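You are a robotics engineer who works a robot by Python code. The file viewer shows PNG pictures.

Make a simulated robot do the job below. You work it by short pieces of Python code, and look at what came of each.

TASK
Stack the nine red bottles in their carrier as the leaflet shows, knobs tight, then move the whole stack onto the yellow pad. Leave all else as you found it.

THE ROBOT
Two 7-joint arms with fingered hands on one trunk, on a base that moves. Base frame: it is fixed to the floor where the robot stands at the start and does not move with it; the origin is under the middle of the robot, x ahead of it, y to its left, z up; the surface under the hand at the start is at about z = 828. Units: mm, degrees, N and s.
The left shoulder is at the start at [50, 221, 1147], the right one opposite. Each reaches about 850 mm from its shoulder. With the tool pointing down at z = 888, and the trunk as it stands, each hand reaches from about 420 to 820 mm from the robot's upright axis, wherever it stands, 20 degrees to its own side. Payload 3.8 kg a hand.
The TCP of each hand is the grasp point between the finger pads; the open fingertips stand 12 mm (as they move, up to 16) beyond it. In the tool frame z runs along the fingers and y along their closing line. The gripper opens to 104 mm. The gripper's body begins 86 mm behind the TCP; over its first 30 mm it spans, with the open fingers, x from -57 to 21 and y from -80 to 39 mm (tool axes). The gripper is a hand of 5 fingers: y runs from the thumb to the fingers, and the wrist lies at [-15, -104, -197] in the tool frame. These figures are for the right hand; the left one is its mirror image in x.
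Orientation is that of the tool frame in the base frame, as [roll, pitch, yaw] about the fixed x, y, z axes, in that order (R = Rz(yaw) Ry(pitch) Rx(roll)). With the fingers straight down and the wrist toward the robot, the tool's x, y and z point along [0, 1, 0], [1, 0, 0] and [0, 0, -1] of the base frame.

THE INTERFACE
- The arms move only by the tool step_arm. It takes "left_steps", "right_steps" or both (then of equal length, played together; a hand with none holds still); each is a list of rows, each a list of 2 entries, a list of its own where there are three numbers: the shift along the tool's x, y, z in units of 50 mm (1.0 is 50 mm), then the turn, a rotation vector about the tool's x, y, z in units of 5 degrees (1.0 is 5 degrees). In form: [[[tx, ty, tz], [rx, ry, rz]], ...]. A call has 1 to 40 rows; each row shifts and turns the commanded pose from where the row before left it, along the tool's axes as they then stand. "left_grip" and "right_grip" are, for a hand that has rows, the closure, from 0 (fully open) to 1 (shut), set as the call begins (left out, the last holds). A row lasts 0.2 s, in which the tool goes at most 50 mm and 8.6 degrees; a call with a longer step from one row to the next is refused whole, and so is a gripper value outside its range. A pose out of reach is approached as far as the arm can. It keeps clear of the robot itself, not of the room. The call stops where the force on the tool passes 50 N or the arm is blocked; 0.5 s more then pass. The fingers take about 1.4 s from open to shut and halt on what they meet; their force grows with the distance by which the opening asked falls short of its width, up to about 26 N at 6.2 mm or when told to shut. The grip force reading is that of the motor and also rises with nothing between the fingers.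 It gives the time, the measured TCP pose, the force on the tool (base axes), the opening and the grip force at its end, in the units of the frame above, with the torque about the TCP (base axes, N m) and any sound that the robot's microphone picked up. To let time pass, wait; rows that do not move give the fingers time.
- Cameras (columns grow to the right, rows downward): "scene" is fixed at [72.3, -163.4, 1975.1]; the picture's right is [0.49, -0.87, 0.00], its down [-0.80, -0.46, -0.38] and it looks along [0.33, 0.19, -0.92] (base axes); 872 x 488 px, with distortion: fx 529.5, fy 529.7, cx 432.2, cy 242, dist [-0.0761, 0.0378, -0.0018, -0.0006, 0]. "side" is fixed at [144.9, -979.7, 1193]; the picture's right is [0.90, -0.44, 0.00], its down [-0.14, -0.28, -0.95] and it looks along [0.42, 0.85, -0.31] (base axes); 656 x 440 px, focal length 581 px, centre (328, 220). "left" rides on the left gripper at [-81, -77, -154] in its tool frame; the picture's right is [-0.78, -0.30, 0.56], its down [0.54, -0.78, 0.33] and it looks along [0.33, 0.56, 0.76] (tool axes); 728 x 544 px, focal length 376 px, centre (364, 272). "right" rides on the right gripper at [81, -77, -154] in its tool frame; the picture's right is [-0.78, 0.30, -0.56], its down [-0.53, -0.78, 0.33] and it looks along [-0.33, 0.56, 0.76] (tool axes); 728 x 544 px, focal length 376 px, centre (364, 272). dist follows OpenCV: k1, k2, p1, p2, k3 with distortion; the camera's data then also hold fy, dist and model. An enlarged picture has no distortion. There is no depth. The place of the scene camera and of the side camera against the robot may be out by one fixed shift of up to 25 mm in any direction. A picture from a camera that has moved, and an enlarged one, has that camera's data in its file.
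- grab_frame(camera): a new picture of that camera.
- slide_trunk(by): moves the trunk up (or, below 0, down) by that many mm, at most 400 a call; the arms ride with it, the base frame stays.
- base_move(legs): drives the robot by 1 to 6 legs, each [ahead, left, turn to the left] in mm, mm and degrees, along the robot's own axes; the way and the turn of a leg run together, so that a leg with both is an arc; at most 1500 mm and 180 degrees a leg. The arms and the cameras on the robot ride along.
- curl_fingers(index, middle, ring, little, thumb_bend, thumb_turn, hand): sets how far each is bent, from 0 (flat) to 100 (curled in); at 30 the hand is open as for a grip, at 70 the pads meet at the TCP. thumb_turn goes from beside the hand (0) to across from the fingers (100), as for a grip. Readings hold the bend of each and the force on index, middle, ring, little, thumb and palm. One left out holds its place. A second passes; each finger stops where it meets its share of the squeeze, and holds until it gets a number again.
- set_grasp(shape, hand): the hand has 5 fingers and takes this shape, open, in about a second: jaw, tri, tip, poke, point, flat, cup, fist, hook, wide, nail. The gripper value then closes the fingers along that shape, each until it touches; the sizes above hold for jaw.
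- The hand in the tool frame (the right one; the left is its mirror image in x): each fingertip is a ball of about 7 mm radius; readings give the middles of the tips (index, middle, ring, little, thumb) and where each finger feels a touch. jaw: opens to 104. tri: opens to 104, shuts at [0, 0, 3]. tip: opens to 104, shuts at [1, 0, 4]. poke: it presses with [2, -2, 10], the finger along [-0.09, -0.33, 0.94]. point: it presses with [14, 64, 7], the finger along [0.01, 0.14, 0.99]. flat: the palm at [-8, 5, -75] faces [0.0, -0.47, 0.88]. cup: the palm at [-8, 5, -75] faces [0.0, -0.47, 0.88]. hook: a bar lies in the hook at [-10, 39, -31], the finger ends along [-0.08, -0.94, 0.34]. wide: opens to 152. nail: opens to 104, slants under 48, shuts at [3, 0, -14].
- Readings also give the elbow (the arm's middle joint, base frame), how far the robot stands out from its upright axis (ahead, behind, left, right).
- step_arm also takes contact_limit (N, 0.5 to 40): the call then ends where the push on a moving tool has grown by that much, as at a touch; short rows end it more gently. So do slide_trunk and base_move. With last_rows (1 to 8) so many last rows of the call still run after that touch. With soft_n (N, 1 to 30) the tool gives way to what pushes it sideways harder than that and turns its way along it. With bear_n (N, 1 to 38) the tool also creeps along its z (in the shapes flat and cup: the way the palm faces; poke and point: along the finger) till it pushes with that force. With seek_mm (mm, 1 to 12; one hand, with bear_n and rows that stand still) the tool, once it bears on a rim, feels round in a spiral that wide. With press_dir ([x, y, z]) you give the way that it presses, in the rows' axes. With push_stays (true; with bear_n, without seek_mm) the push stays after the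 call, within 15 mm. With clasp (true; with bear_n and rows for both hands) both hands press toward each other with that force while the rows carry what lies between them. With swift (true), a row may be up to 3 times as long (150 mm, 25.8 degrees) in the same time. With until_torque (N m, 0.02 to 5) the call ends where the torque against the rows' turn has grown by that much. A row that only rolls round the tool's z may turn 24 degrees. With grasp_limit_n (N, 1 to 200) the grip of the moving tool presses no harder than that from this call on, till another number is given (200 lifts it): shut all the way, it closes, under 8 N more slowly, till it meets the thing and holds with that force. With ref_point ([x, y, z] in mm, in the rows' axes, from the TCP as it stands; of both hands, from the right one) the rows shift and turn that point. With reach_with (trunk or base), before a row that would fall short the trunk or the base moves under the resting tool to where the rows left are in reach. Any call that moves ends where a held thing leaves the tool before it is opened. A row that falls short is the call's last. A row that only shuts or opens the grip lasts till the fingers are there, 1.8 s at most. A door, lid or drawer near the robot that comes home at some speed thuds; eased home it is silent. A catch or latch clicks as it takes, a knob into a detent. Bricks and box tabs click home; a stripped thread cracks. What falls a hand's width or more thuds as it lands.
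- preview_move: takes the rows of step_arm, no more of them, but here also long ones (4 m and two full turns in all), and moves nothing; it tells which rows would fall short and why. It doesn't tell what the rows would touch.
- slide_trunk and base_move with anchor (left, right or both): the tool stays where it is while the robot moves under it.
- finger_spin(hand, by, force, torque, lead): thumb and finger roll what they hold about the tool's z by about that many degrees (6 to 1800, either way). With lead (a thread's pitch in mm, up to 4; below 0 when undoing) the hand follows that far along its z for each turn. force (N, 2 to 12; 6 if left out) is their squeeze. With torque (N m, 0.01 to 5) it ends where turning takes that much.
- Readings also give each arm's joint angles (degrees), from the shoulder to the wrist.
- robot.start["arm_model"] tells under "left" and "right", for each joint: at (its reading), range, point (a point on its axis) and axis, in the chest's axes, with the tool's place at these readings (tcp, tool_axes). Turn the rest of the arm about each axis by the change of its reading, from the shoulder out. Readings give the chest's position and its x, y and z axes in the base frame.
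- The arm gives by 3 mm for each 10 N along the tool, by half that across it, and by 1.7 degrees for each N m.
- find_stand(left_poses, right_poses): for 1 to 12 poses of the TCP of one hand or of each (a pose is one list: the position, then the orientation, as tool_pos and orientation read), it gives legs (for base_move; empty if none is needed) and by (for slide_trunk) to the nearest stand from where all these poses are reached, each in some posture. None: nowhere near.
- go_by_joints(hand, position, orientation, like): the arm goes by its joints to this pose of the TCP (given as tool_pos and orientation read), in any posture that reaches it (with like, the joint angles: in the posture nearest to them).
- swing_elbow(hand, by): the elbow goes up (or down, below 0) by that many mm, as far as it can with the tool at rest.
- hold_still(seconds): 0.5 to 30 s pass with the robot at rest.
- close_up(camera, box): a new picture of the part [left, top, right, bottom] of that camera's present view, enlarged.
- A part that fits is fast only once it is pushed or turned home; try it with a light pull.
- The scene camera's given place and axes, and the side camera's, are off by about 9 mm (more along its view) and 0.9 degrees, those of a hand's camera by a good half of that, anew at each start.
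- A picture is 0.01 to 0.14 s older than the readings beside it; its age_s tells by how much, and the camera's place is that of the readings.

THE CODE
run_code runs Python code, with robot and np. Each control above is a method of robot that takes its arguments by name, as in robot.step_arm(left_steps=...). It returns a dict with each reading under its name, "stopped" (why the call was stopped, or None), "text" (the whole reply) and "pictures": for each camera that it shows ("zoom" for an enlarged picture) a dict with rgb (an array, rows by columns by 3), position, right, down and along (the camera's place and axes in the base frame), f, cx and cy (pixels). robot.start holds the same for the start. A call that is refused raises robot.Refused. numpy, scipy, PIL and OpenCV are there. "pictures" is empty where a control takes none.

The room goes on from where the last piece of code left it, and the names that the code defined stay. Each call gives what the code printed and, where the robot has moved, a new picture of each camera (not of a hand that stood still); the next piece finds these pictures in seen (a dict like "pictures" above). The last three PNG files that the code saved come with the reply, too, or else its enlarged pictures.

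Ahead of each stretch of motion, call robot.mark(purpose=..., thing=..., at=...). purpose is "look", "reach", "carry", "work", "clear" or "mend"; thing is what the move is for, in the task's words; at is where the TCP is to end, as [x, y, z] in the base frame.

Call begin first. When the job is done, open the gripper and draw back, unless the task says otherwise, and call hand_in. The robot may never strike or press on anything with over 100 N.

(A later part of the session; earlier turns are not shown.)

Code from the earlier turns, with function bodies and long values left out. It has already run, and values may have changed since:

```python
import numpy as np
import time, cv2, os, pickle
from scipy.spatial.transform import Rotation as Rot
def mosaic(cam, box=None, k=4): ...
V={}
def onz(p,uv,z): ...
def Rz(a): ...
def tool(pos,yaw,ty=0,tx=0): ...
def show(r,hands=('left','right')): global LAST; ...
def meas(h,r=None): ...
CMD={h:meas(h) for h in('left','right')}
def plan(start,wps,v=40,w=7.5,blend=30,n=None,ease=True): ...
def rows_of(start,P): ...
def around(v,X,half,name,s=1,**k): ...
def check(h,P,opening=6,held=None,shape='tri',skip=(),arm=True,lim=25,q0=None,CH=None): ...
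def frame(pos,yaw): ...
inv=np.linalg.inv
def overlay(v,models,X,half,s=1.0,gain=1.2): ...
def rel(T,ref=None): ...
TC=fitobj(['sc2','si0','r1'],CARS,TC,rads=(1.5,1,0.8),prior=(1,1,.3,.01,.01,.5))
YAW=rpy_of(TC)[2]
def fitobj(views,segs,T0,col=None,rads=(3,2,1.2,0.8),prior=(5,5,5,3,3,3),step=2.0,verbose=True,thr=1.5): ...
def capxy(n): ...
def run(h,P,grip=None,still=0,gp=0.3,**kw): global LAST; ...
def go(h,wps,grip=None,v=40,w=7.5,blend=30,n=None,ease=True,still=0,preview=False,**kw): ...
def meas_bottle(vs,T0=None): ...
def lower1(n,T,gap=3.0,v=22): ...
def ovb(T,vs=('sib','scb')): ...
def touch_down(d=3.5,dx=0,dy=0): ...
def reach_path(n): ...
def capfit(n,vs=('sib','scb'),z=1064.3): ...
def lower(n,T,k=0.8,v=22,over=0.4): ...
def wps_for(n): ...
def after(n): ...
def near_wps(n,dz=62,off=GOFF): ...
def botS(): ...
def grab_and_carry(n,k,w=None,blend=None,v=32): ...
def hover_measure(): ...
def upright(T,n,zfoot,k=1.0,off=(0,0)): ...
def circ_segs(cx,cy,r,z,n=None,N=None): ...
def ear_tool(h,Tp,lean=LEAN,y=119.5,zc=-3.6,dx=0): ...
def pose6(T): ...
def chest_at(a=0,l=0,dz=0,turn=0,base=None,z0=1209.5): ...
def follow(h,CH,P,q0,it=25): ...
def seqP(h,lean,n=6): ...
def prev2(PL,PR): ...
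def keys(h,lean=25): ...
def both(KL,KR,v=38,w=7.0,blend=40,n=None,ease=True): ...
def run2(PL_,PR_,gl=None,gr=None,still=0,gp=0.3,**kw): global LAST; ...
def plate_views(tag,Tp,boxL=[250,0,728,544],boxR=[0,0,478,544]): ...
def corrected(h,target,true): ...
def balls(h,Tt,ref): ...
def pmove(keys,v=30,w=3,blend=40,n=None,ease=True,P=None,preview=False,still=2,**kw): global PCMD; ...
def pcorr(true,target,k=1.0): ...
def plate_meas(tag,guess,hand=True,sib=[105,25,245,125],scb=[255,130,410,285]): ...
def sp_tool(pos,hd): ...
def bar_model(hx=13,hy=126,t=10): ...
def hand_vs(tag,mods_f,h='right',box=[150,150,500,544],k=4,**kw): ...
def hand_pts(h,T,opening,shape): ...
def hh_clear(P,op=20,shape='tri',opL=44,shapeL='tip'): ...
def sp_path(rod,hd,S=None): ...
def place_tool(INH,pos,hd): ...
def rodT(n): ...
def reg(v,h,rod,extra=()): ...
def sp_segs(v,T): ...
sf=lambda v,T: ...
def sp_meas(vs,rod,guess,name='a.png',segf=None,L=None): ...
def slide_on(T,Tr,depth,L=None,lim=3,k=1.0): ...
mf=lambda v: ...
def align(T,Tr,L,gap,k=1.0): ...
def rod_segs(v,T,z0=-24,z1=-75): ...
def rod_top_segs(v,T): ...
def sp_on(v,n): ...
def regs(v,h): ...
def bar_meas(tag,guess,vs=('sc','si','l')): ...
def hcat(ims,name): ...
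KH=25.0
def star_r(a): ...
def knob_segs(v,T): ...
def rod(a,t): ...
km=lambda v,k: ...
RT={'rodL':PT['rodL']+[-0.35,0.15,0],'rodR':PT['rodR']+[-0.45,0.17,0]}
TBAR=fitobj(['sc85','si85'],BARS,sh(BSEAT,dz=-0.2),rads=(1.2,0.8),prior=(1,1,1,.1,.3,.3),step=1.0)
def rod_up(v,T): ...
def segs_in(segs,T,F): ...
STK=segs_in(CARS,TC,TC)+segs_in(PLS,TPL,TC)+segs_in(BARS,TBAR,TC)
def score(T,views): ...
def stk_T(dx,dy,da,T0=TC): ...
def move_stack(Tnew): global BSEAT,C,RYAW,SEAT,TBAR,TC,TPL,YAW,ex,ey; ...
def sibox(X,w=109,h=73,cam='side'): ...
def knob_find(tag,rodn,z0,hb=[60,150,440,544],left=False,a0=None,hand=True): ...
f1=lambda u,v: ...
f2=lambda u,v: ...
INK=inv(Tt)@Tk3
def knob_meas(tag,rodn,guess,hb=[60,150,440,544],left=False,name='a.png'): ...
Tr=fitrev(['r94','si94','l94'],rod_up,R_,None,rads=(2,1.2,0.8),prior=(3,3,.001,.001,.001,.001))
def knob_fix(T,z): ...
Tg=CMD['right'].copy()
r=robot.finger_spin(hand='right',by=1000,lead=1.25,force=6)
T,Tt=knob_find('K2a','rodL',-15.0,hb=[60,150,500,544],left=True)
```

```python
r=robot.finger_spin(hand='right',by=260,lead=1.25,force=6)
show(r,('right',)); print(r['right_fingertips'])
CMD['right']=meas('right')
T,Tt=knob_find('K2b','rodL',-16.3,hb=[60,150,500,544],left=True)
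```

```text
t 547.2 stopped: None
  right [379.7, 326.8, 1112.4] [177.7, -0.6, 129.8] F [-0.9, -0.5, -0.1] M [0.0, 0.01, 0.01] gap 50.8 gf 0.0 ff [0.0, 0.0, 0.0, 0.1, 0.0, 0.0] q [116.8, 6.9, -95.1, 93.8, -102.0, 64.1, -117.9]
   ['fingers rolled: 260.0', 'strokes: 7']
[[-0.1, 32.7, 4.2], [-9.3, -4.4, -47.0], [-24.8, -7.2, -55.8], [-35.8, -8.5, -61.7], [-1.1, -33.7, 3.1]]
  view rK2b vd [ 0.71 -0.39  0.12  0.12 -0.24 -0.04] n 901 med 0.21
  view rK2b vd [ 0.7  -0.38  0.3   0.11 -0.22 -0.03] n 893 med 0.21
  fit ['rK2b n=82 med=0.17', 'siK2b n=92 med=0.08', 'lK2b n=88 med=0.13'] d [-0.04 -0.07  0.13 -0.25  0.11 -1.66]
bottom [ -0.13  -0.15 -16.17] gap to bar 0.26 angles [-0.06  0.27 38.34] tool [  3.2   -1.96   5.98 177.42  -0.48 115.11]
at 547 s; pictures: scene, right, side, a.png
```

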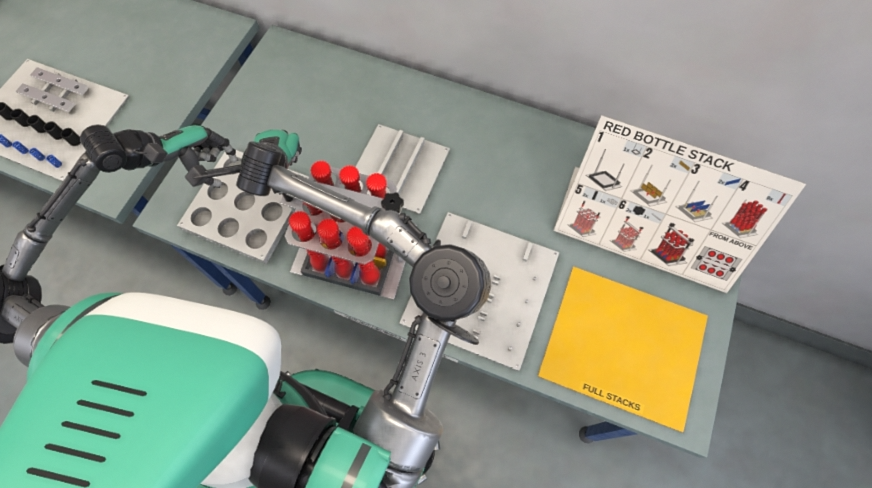

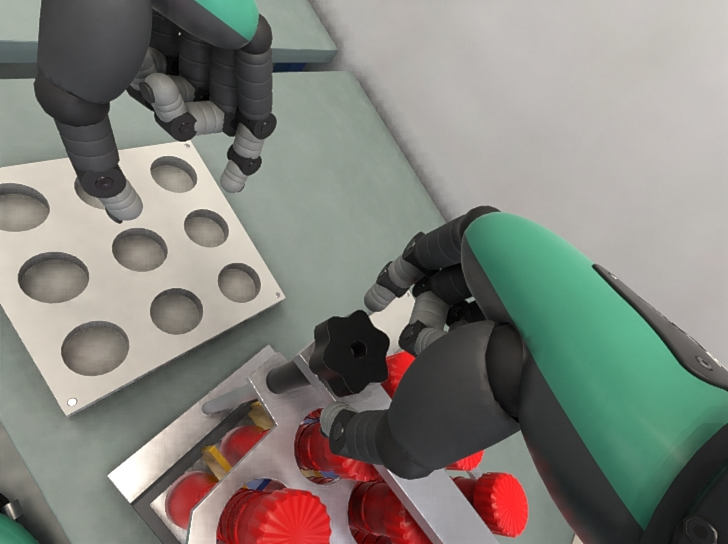

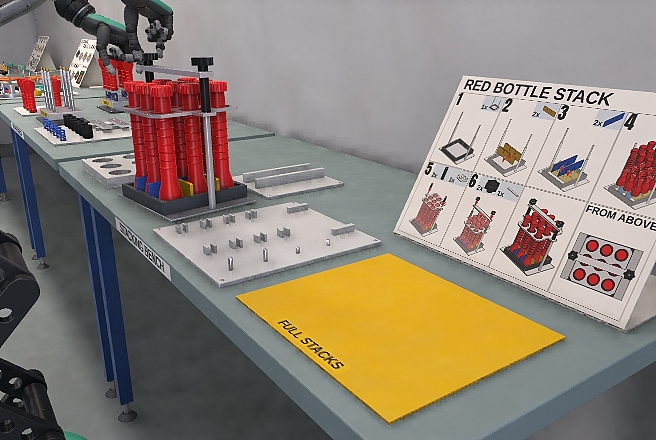

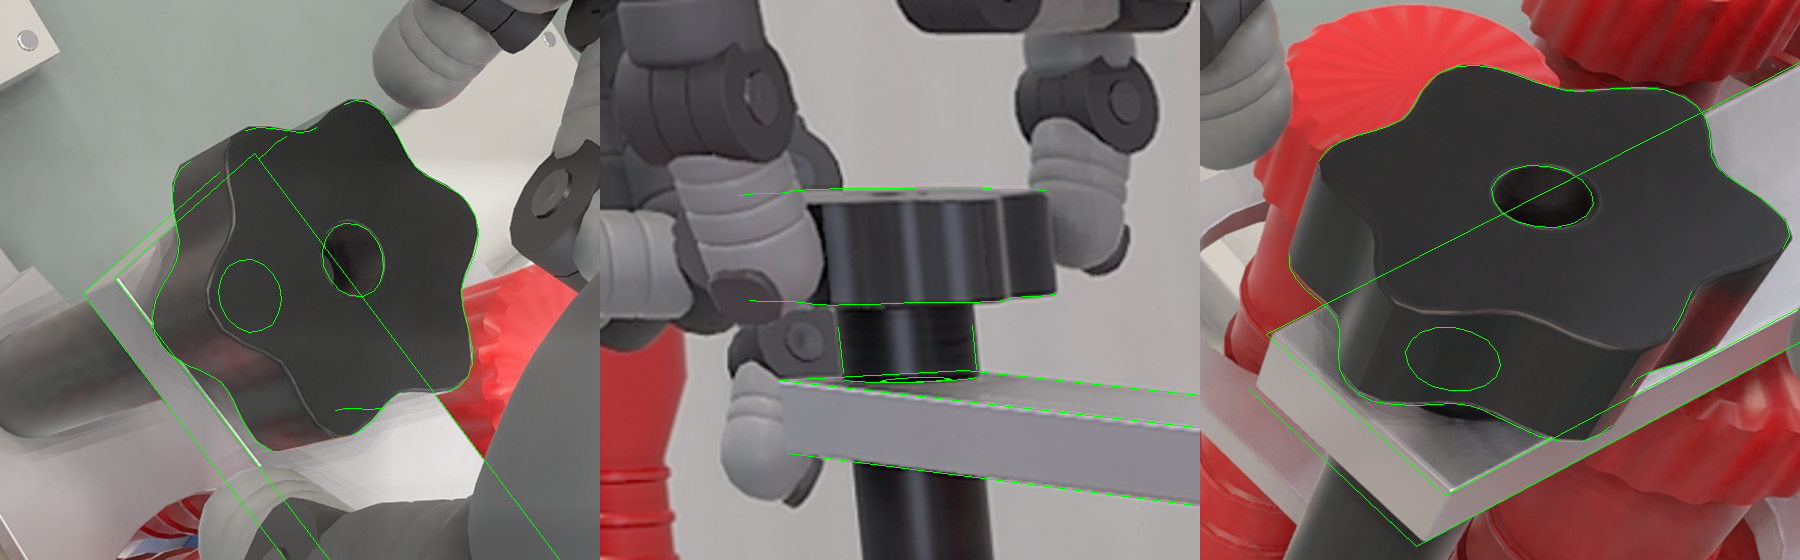

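```python
TK2=T.copy()
KT=np.r_[RT['rodL'][:2],TK2[2,3]]
def about(T,X,a):
    D_=np.eye(4); D_[:3,:3]=Rz(a); D_[:3,3]=np.array(X)-Rz(a)@np.array(X); return D_@T
Tw=place_tool(INK,KT,YAW+65)
Tg=corrected('right',Tw,Tt)
mid=corrected('right',place_tool(INK,KT,YAW+35),Tt)
P=plan(CMD['right'],[mid,Tg],v=20,w=8,blend=2)
print(len(P),Tw[:3,3],Tg[:3,3]-CMD['right'][:3,3]); check('right',P,50,shape='tip',skip=('rodL',)); print(hh_clear(P,50,'tip'))
print(robot.preview_move(right_steps=rows_of(CMD['right'],P))['text'].split('\n')[0])
for a in (25,20,15,10,5): print(a,hh_clear([place_tool(INK,KT,YAW+a)],34,'tip'))
```

```text
7 [ 377.24  329.54 1111.19] [-2.83  1.83 -1.06]
  check right rows 7 joint margin -5 q_end [ 102.   10.  -83.   85.  -86.   61. -172.] [((16.4, 2.3), ('fingers', 'barL')), ((16.4, 5.7), ('thumb', 'barL'))]
41
every row is in reach
25 31
20 21
15 10
10 0
5 -9
at 547 s; pictures: scene, side
```

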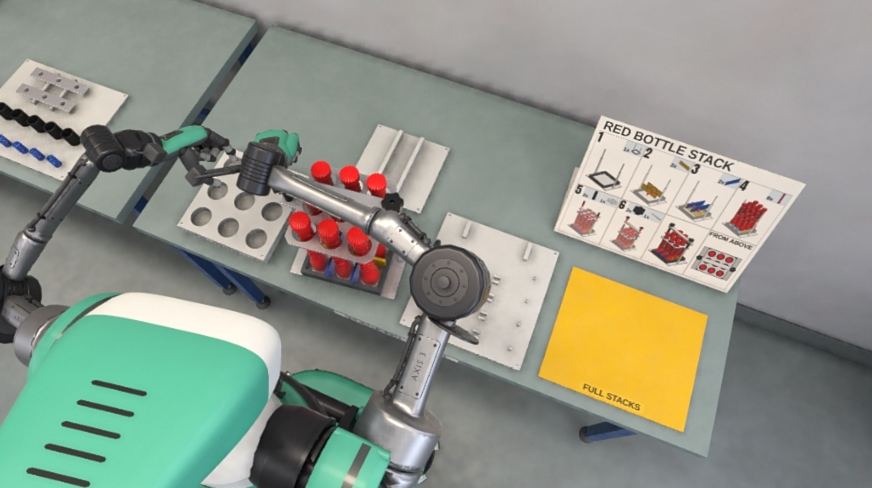

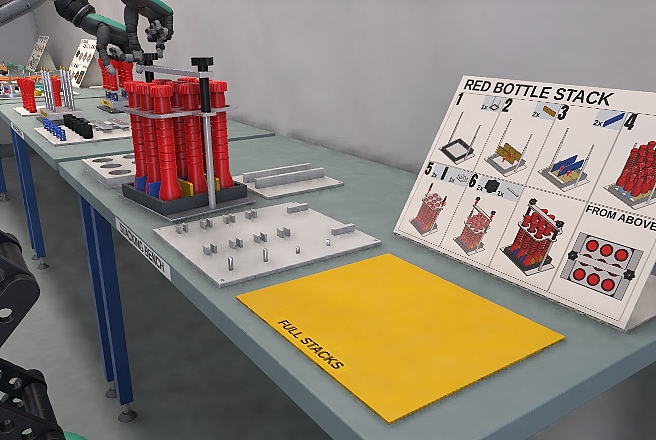

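```python
Tw=place_tool(INK,KT+[0,0,0.7],YAW+63)
Tg=corrected('right',Tw,Tt); mid=corrected('right',place_tool(INK,KT+[0,0,0.7],YAW+35),Tt)
P=plan(CMD['right'],[mid,Tg],v=20,w=8,blend=2)
robot.mark(purpose='reach',thing='second knob',at=Tw[:3,3].round(1).tolist())
r=run('right',P)
T,Tt=knob_find('K2c','rodL',-16.3,hb=[60,150,500,544],left=True,a0=38.3)
print(rel(Tt,Tw)); print(balls('right',Tt,frame(KT,YAW+68.3)))
```

```text
t 548.9 right [376.6, 328.7, 1112.2] meas-cmd [-0.29  0.1   0.16] F [0.2, 0.1, 0.0] M [0.0, -0.01, 0.02] gap 50.8 ff [0.1, 0.1, 0.0, 0.0, 0.0, 0.0] q [106, 10, -86, 86, -83, 58, -173] []
  view rK2c vd [ 1.31  0.56 -2.53  0.05 -0.15 -0.05] n 686 med 0.22
  view rK2c vd [ 1.3   0.54 -2.5   0.05 -0.16 -0.06] n 684 med 0.21
  fit ['rK2c n=88 med=0.14', 'siK2c n=88 med=0.06', 'lK2c n=88 med=0.09'] d [-0.07 -0.27  0.09 -0.25  0.13  0.23]
bottom [ -0.22  -0.34 -16.21] gap to bar 0.22 angles [-0.05  0.27 38.53] tool [  1.42   0.83   4.7  178.77  -0.36 153.08]
[-0.28  0.5   0.93  0.19 -0.03 -0.08]
[[ 33.94  -4.08  -7.63]
 [-32.28   0.98  -7.95]]
at 549 s; pictures: scene, right, side, a.png
```

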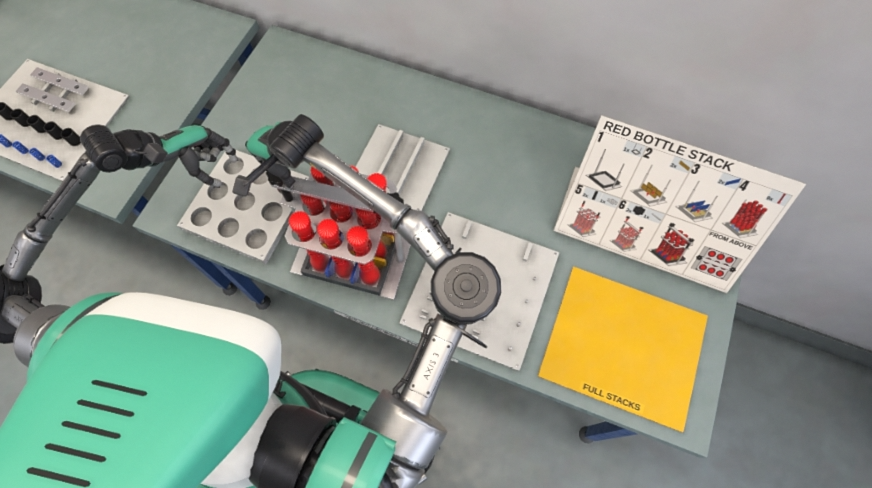

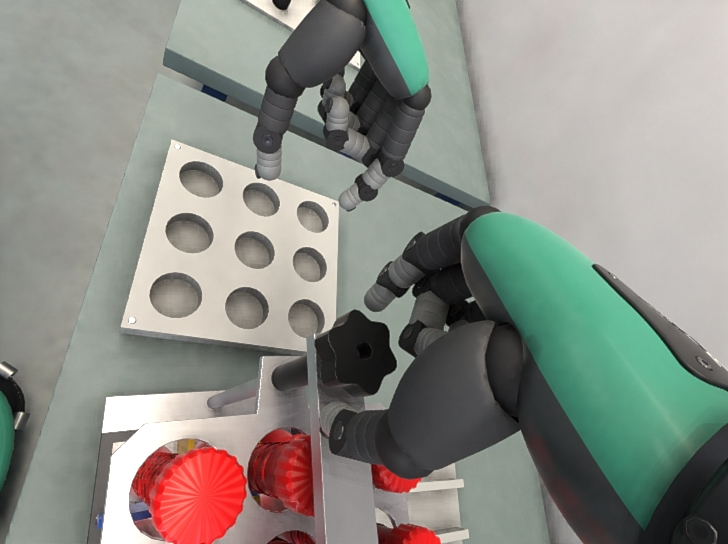

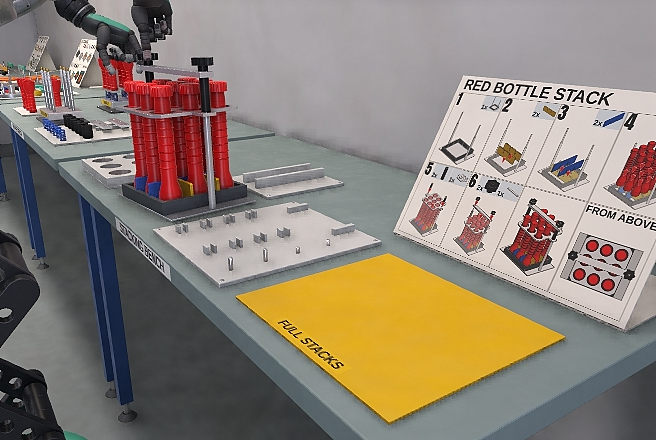

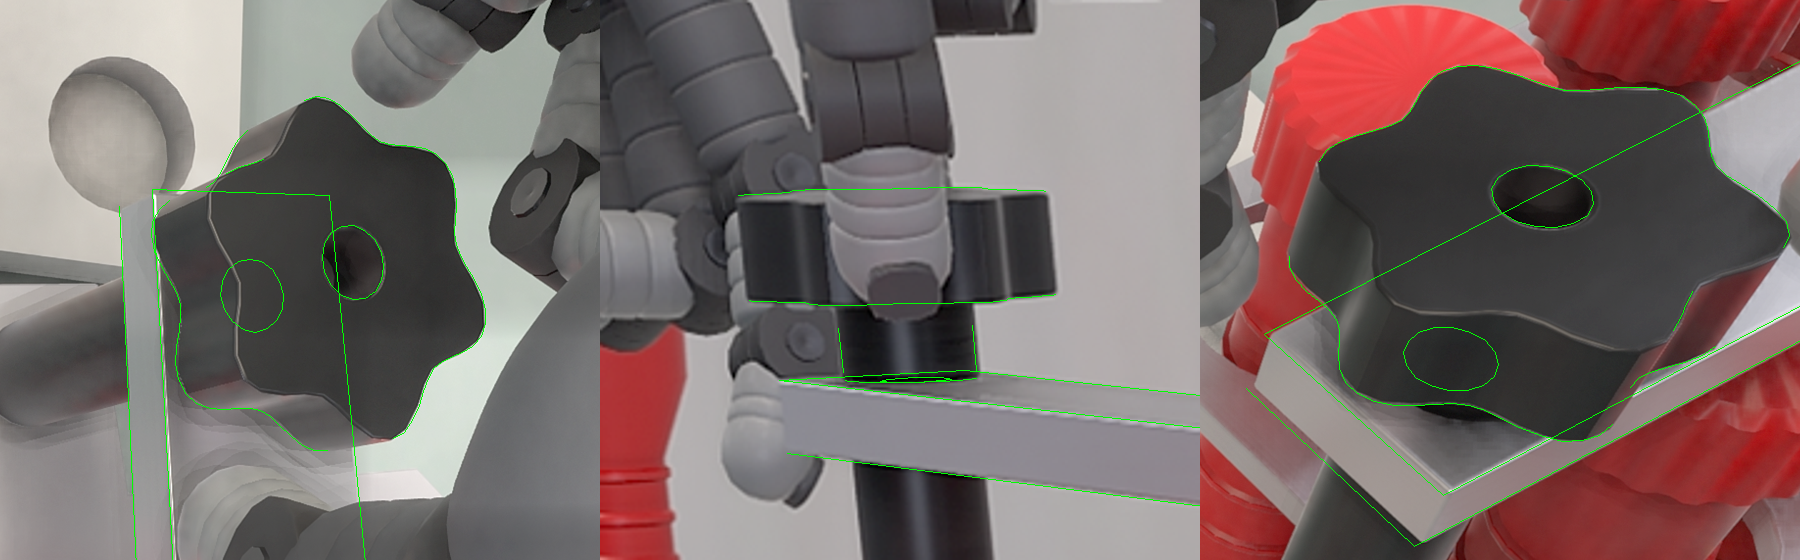

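```python
robot.mark(purpose='work',thing='second knob',at=Tw[:3,3].round(1).tolist())
r=run('right',[],grip=1.0,still=1,grasp_limit_n=200)
print(r['right_fingertips'],r.get('right_touch'))
AX=(CMD['right']@inv(Tt)@[*KT,1])[:3]
def twist(AX,ang,step,lim):
    S0=CMD['right'].copy(); n=int(round(abs(ang)/step)); P=[about(S0,AX,ang*(i+1)/n) for i in range(n)]
    r=robot.step_arm(right_steps=rows_of(S0,P),until_torque=lim); show(r,('right',))
    M=meas('right'); a=np.degrees(np.arctan2(*(M[:3,:3]@S0[:3,:3].T)[[1,0],0])); print('turned %.1f'%a,r['right_fingertips'],r.get('right_touch'))
    CMD['right']=about(S0,AX,a) if r['stopped'] else P[-1].copy()
    return r
if min(r['right_finger forces'][0],r['right_finger forces'][4])>12:
    r=twist(AX,-21,3,0.6)
    T,Tt=knob_find('K2d','rodL',-16.3,hb=[60,150,500,544],left=True)
```

```text
t 550.2 right [377.7, 328.7, 1111.5] meas-cmd [ 0.89  0.07 -0.59] F [0.6, -0.7, -0.1] M [0.0, 0.03, 0.03] gap 33.7 ff [18.9, 0.1, 0.0, 0.0, 19.4, 0.0] q [106, 10, -86, 86, -84, 58, -172] []
[[0.0, 21.9, 3.8], [-8.4, -3.8, -50.4], [-24.3, -7.5, -57.7], [-36.4, -8.2, -63.9], [-0.5, -22.1, 3.3]] [[-0.1, 18.1, 3.3], None, None, None, [0.1, -18.6, 3.2]]
t 552.1 stopped: None
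  right [376.0, 329.0, 1112.1] [178.9, -0.8, 147.3] F [-3.3, 1.1, 0.1] M [0.0, -0.04, 0.47] gap 27.9 gf 25.9 ff [28.4, 0.0, 0.1, 0.1, 28.0, 0.0] q [111.9, 9.5, -91.5, 91.4, -94.6, 58.8, -141.9]
   ["right joints allow a turn about the tool's z of: [90.0, -20.0]"]
turned -20.4 [[5.0, 21.2, 4.0], [-8.6, -1.9, -57.9], [-25.1, -5.2, -66.1], [-37.2, -6.2, -70.7], [-6.4, -22.4, 2.2]] [[3.4, 17.9, 3.7], None, None, None, [-4.8, -19.0, 2.4]]
  view rK2d vd [ 0.49  0.85 -0.73  0.06 -0.1  -0.11] n 863 med 0.18
  view rK2d vd [ 0.53  0.86 -0.78  0.05 -0.09 -0.1 ] n 870 med 0.19
  fit ['rK2d n=85 med=0.19', 'siK2d n=93 med=0.11', 'lK2d n=85 med=0.20'] d [ 0.27 -0.19 -0.02 -0.36  0.18 -2.3 ]
bottom [  0.09  -0.38 -16.32] gap to bar 0.11 angles [-0.07  0.39 37.7 ] tool [  1.1    0.88   4.92 178.69  -0.74 132.56]
at 552 s; pictures: scene, right, side, a.png
```

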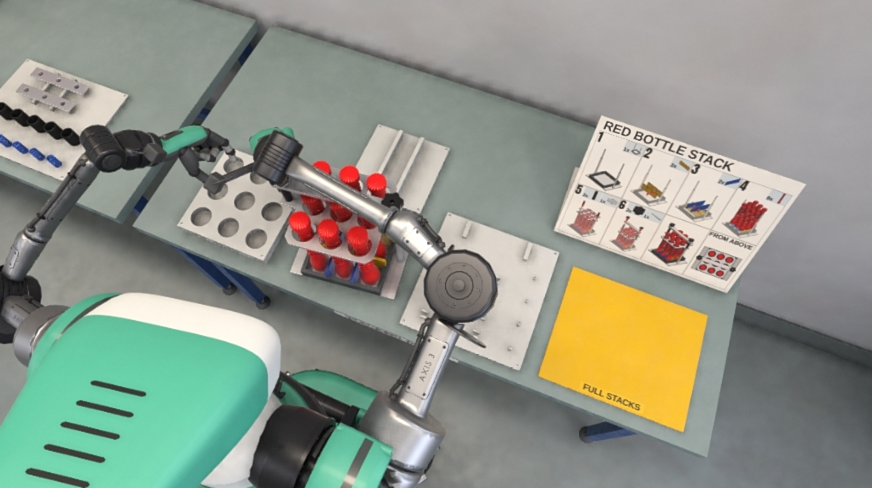

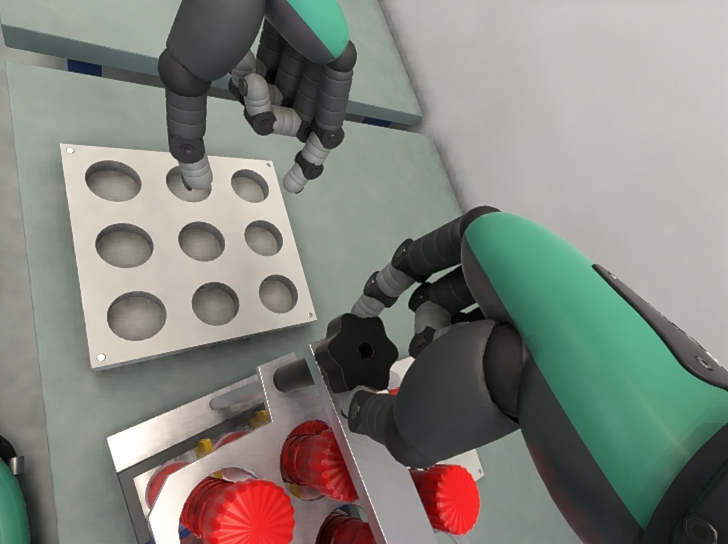

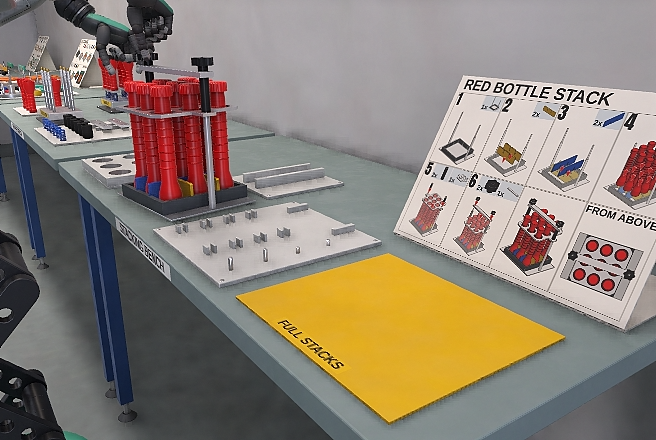

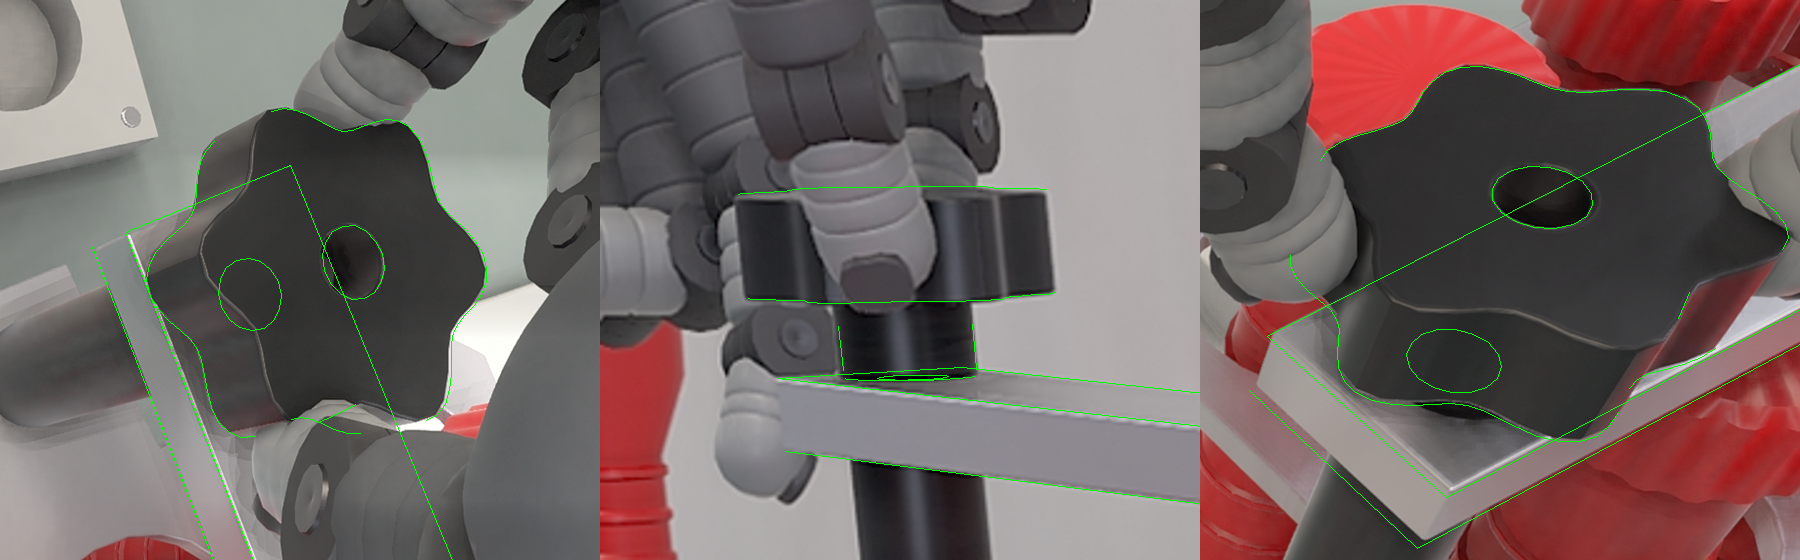

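```python
r=twist(AX,-12,3,0.25)
T,Tt=knob_find('K2e','rodL',-16.3,hb=[60,150,500,544],left=True)
```

```text
t 553.3 stopped: None
  right [375.9, 329.1, 1111.5] [178.9, -0.8, 135.7] F [-1.1, 0.7, 0.0] M [0.02, 0.01, 0.61] gap 27.8 gf 26.0 ff [31.0, 0.1, 0.1, 0.0, 30.5, 0.0] q [115.0, 7.7, -93.6, 92.8, -99.4, 62.5, -126.2]
   ["right joints allow a turn about the tool's z of: [80.0, -30.0]"]
turned -11.0 [[5.0, 21.2, 4.0], [-8.6, -1.9, -57.9], [-25.1, -5.2, -66.1], [-37.2, -6.2, -70.7], [-4.8, -22.7, 2.1]] [[2.5, 17.3, 4.1], None, None, None, [-2.8, -19.1, 3.3]]
  view rK2e vd [ 1.46 -0.07 -0.76 -0.   -0.08  0.01] n 991 med 0.25
  view rK2e vd [ 1.61 -0.07 -0.92 -0.01 -0.06  0.02] n 992 med 0.25
  fit ['rK2e n=86 med=0.23', 'siK2e n=93 med=0.12', 'lK2e n=79 med=0.50'] d [-0.03 -0.06 -0.11 -0.48  0.05 -1.69]
bottom [ -0.12  -0.24 -16.41] gap to bar 0.01 angles [-0.34  0.34 23.31] tool [  1.84   0.02   4.72 178.75  -0.69 121.05]
at 553 s; pictures: scene, right, side, a.png
```

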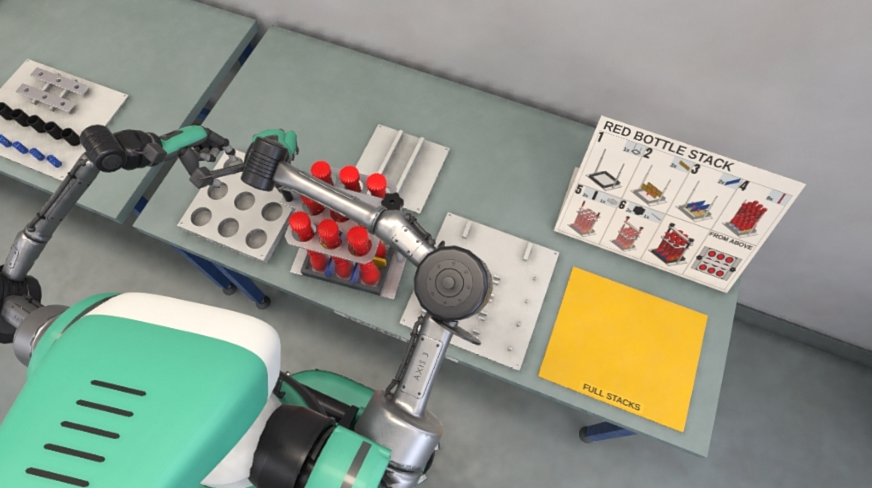

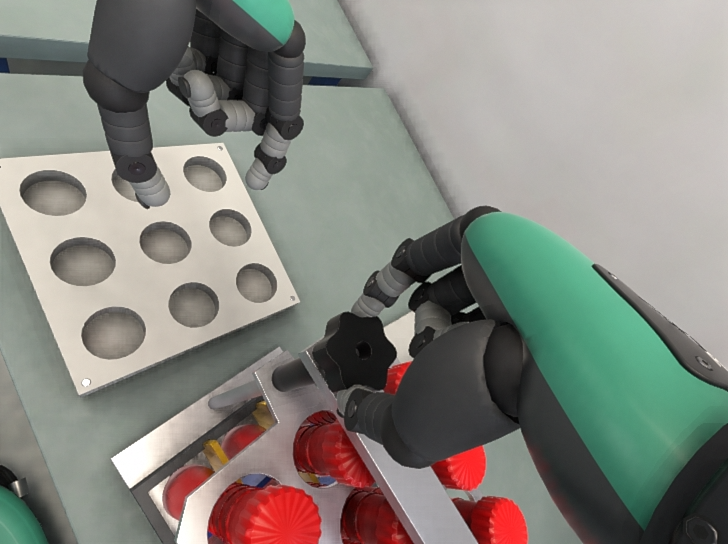

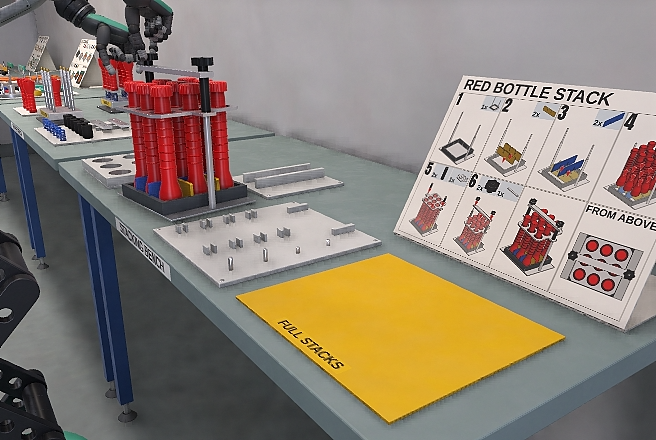

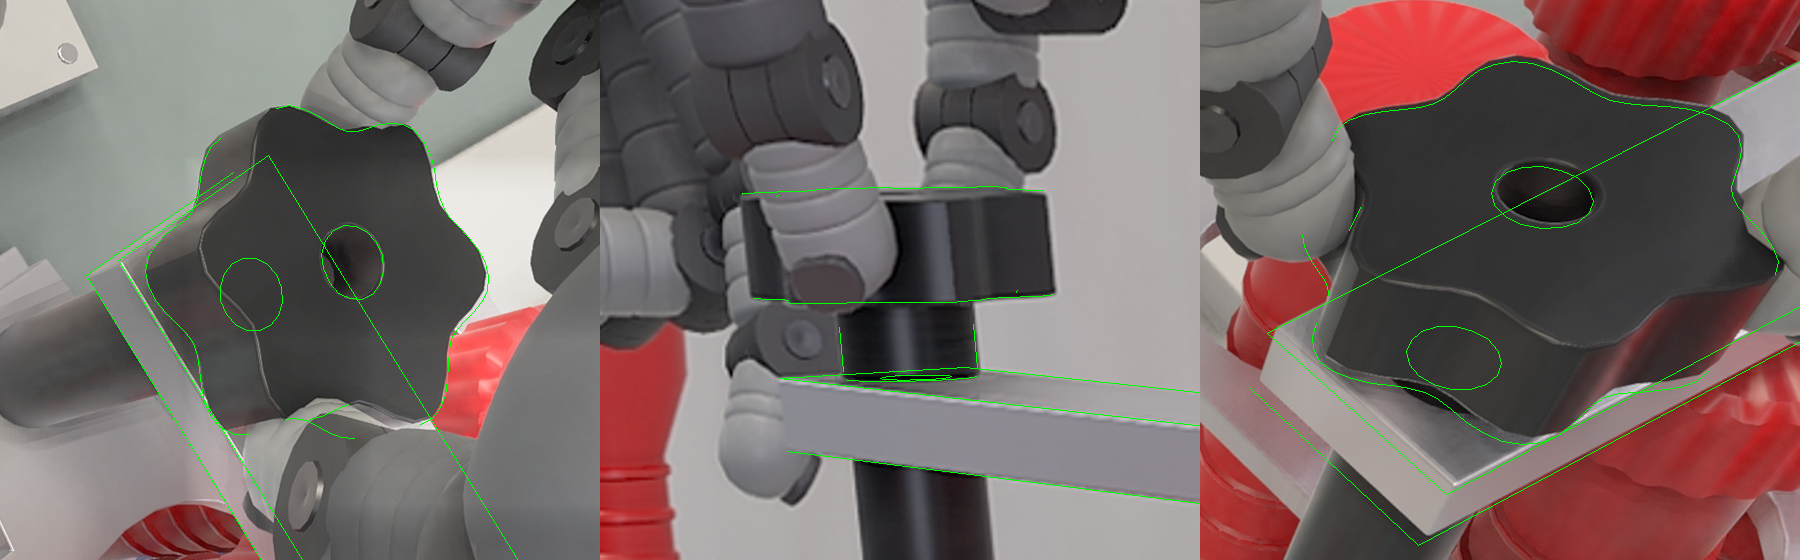

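```python
def stack_meas(tag,guess=None,show_=True,half=None):
    G_=TC if guess is None else guess
    V['si'+tag]=mosaic('side',sibox(G_[:3,3]+[0,0,110],*(half or (170,200))),5); V['sc'+tag]=mosaic('scene',sibox(G_[:3,3]+[0,0,110],190,190,'scene'),5)
    T=fitobj(['sc'+tag,'si'+tag],STK,G_,rads=(4,3,2,1.2,0.8),prior=(5,5,3,2,2,3)); print('stack vs model',rel(T,TC),T[:3,3])
    if show_: hcat([overlay('sc'+tag,[(STK,T)],T[:3,3]+[0,0,110],(450,450),s=0.9),overlay('si'+tag,[(STK,T)],T[:3,3]+[0,0,110],(430,480),s=0.9)],'b.png')
    return T
Ts=stack_meas('97')
print(LAST['left_tool_pos'],LAST['chest position'])
```

```text
fit ['sc97 n=1536 med=0.21', 'si97 n=1820 med=0.18'] d [-0.56 -0.14  0.14 -0.   -0.01  0.32]
stack vs model [-0.58  0.01  0.14 -0.   -0.01  0.32] [405.66 219.92 853.45]
[343.3, 446.7, 1075.1] [-47.0, 98.2, 1210.4]
at 553 s; pictures: b.png
```

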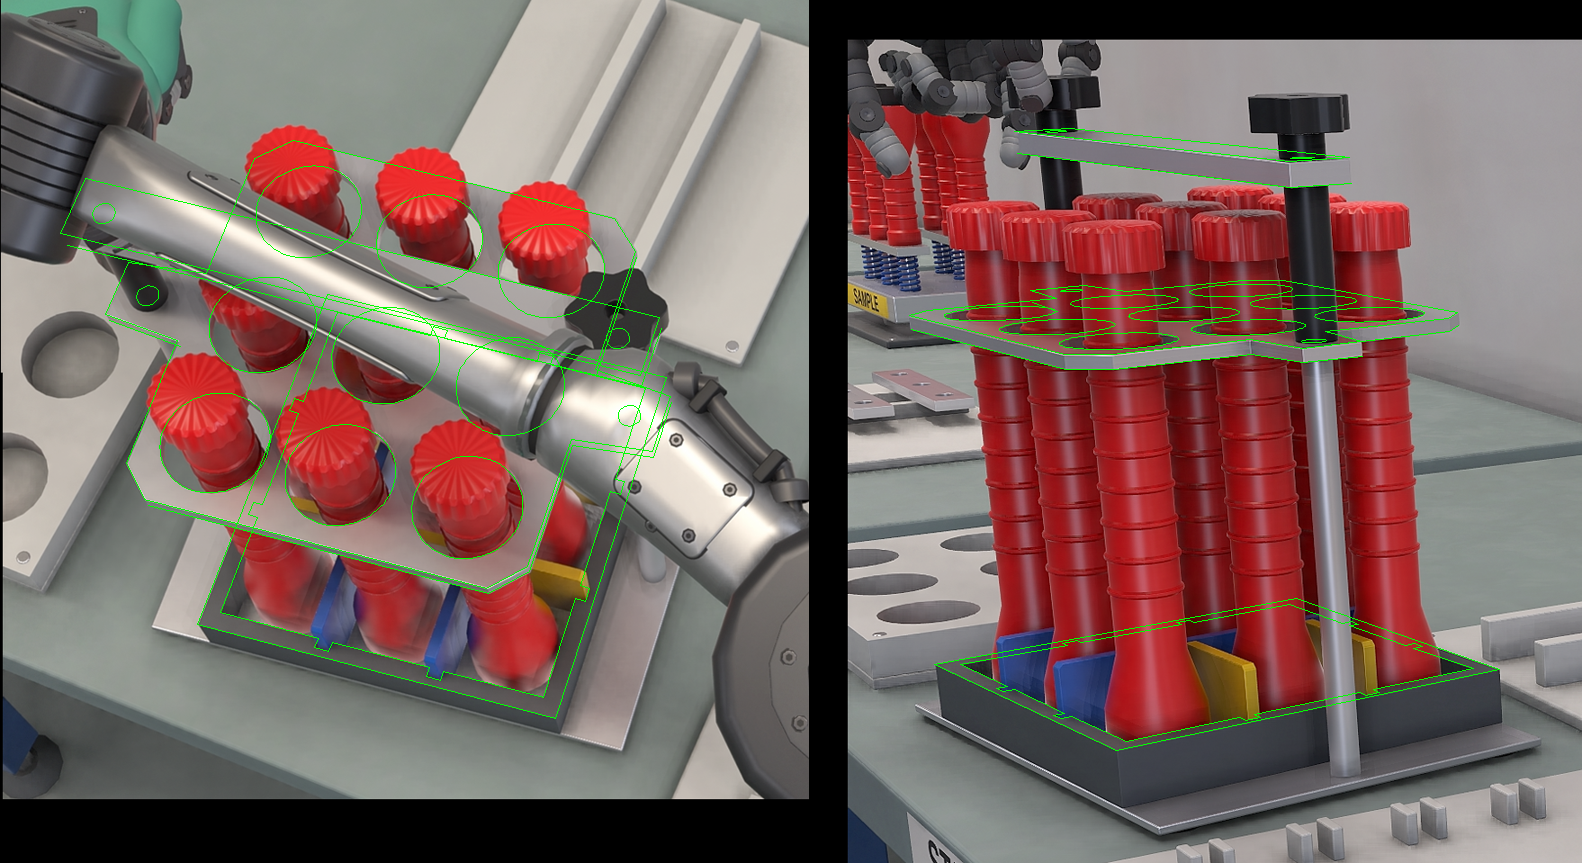

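```python
print(hh_clear([about(CMD['right'],AX,-12)],34,'tip'))
r=twist(AX,-12,3,0.25)
T,Tt=knob_find('K2f','rodL',-16.3,hb=[60,150,500,544],left=False)
```

```text
18
t 554.5 stopped: None
  right [375.9, 329.1, 1111.5] [179.1, -0.5, 123.8] F [-2.0, 1.6, -0.1] M [0.01, -0.01, 0.74] gap 27.9 gf 26.0 ff [32.6, 0.1, 0.0, 0.0, 32.2, 0.1] q [117.5, 4.5, -95.2, 92.3, -101.9, 68.1, -112.2]
   ["right joints allow a turn about the tool's z of: [70.0, -40.0]"]
turned -10.9 [[5.0, 21.2, 4.0], [-8.6, -1.9, -57.9], [-25.1, -5.2, -66.1], [-37.2, -6.2, -70.7], [-4.8, -22.7, 2.1]] [[2.7, 18.5, 4.0], None, None, None, [-3.1, -18.8, 2.3]]
  view rK2f vd [ 0.44  0.81 -0.98  0.04 -0.16  0.08] n 1021 med 0.19
  view rK2f vd [ 0.46  0.79 -0.99  0.04 -0.16  0.08] n 1021 med 0.19
  fit ['rK2f n=85 med=0.07', 'siK2f n=94 med=0.21'] d [ 0.07  0.25 -0.22 -0.08 -0.18 -0.54]
bottom [  0.2    0.17 -16.52] gap to bar -0.10 angles [-0.16 -0.12 14.46] tool [  1.56   0.06   5.5  178.73  -0.5  109.13]
at 554 s; pictures: scene, right, side, a.png
```

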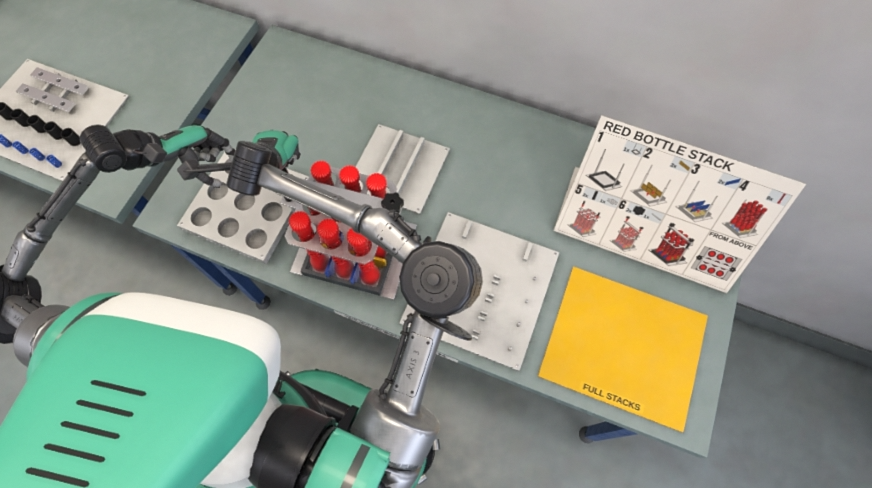

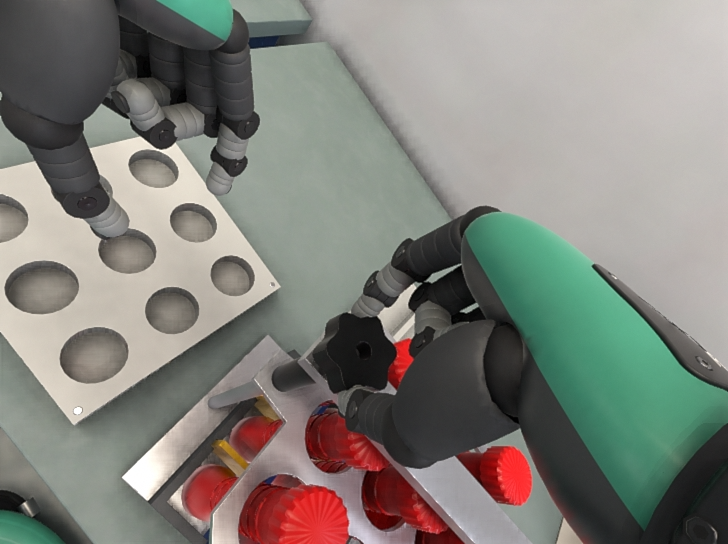

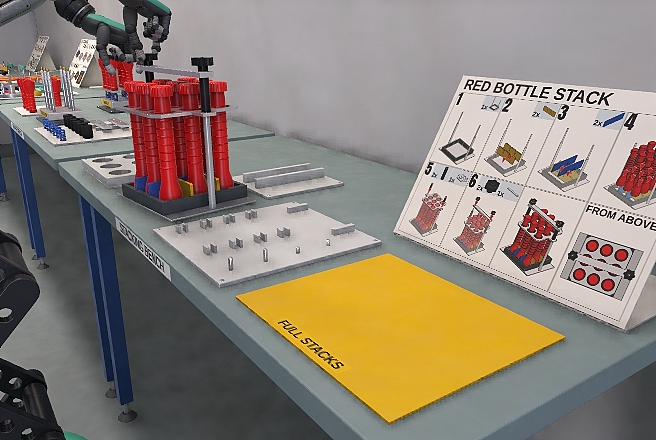

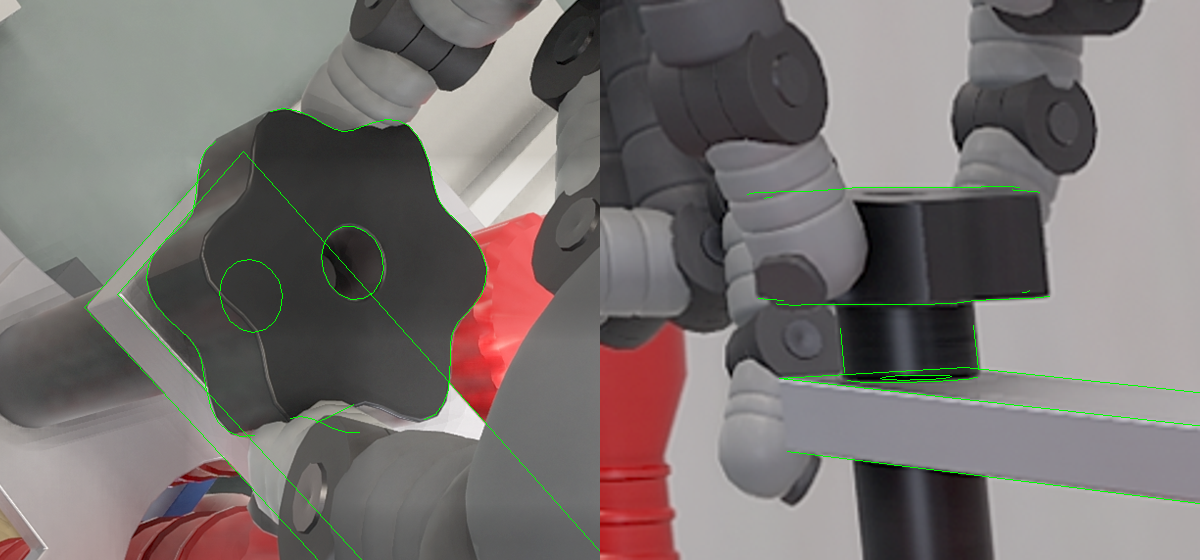

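```python
V['scP']=mosaic('scene',[525,255,725,440],4); V['siP']=mosaic('side',[225,245,575,430],3)
def yellow_corners(v,z):
    p=V[v]; im=p['rgb'].astype(int); m=((im[...,0]>150)&(im[...,2]<90)&(im[...,1]>110)).astype(np.uint8)
    cn=max(cv2.findContours(m,cv2.RETR_EXTERNAL,cv2.CHAIN_APPROX_NONE)[0],key=cv2.contourArea)[:,0,:]
    X=np.array([onz(p,u,z) for u in cn[::4]])[:,:2].astype(np.float32)
    (cx,cy),(w,h),a=cv2.minAreaRect(X); print(v,'centre %.1f %.1f size %.1f %.1f angle %.2f'%(cx,cy,w,h,a)); return cv2.boxPoints(((cx,cy),(w,h),a))
for z in (820,823,826):
    print(z); a_=yellow_corners('scP',z); b_=yellow_corners('siP',z)
print(a_,b_)
around('siP',np.r_[b_[np.argmin(b_[:,0]+b_[:,1])],822],(120,70),None,s=5,step=0).save('a.png')
```

```text
820
scP centre 512.4 -419.2 size 270.3 320.3 angle 8.11
siP centre 515.0 -412.1 size 273.5 325.0 angle 8.07
823
scP centre 511.2 -418.6 size 269.6 319.5 angle 8.11
siP centre 511.9 -416.9 size 271.1 322.2 angle 8.07
826
scP centre 510.1 -418.0 size 268.9 318.7 angle 8.11
siP centre 508.8 -421.7 size 268.8 319.4 angle 8.07
[[ 354.52 -279.2 ]
 [ 399.5  -594.67]
 [ 665.73 -556.71]
 [ 620.75 -241.24]] [[ 353.31 -282.43]
 [ 398.15 -598.69]
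 [ 664.29 -560.96]
 [ 619.45 -244.69]]
at 554 s; pictures: a.png
```

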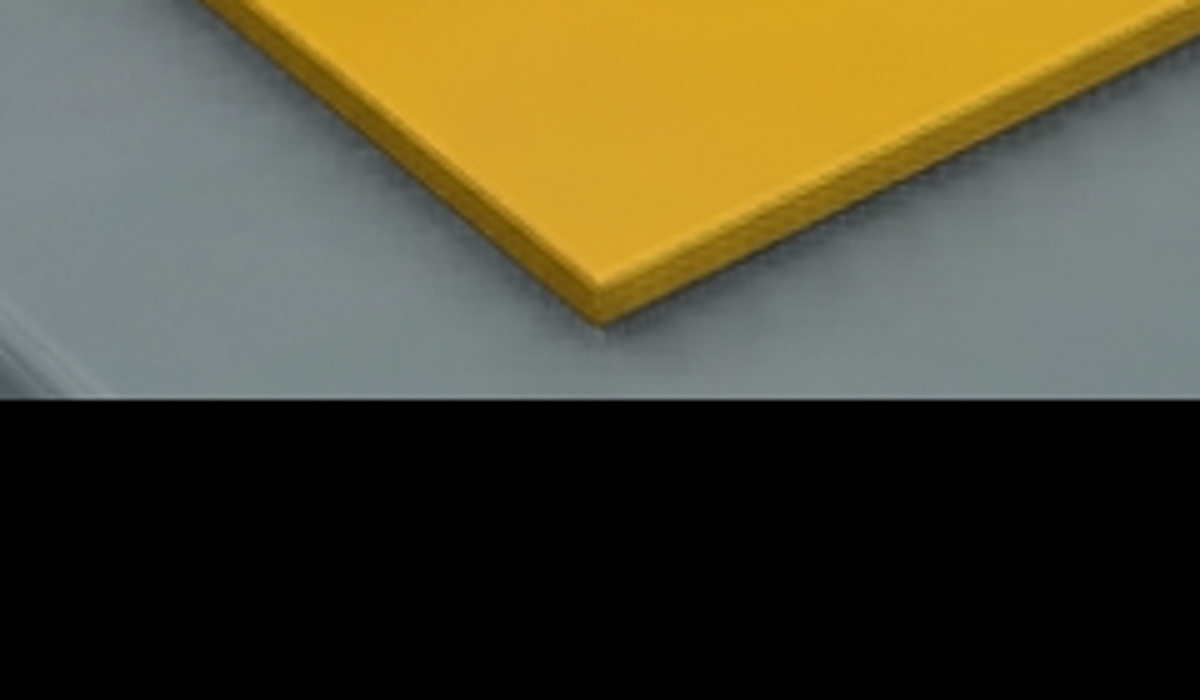

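```python
PAD=frame([511.0,-418.5,824.0],8.1)
def carry_path(S0,hd0,z=55,end=PAD[:3,3],hd1=8.1):
    p0=S0[:3,3]
    return [tool(p0+[0,0,z],hd0),tool([440,40,p0[2]+z],hd0-3),tool([end[0]-15,end[1]+60,p0[2]+z],hd1),tool([end[0],end[1],p0[2]+z-25],hd1),tool([end[0],end[1],p0[2]+4],hd1)]
GB=tool([405.7,219.9,1078],YAW)
wp=carry_path(GB,YAW)
up_=CMD['right'].copy(); up_[2,3]+=35; GBh=GB.copy(); GBh[2,3]+=60
P=plan(GB,wp,v=40,w=5,blend=25)
print(robot.preview_move(right_steps=rows_of(CMD['right'],[up_,GBh,GB]+P))['text'])
q=check('right',plan(CMD['right'],[up_,GBh,GB]),40,lim=0)
check('right',P,20,q0=q,lim=0)
print(robot.find_stand(right_poses=[pose6(GB),pose6(wp[0]),pose6(wp[2]),pose6(wp[-1])]))
```

```text
right hand would fall short: row 19, 20, 21, 22, 23 (row 19: joint 7 at its end (1 is at the shoulder); short by 6.0 mm and 0.0 degrees; another posture of the arm reaches the last pose; with reach_with the robot looks for a place from which the rows are in reach)
right fingertips at the last pose, as now bent (base frame): [[531.0, -410.0, 1079.0], [510.0, -427.0, 1141.0], [509.0, -444.0, 1149.0], [510.0, -456.0, 1154.0], [489.0, -426.0, 1081.0]]
  check right rows 7 joint margin 27 q_end [ 118.   19. -101.  107. -107.   75.  -95.] []
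  check right rows 20 joint margin -34 q_end [  98.   89.  -81.   78.  -85.   66. -172.] []
{'stopped': None, 'text': 'legs: [[75.0, 0.0, 0.0]]\nby: 0.0', 'legs': [[75.0, 0.0, 0.0]], 'by': 0.0, 'pictures': {}}
at 554 s; pictures: scene, side
```

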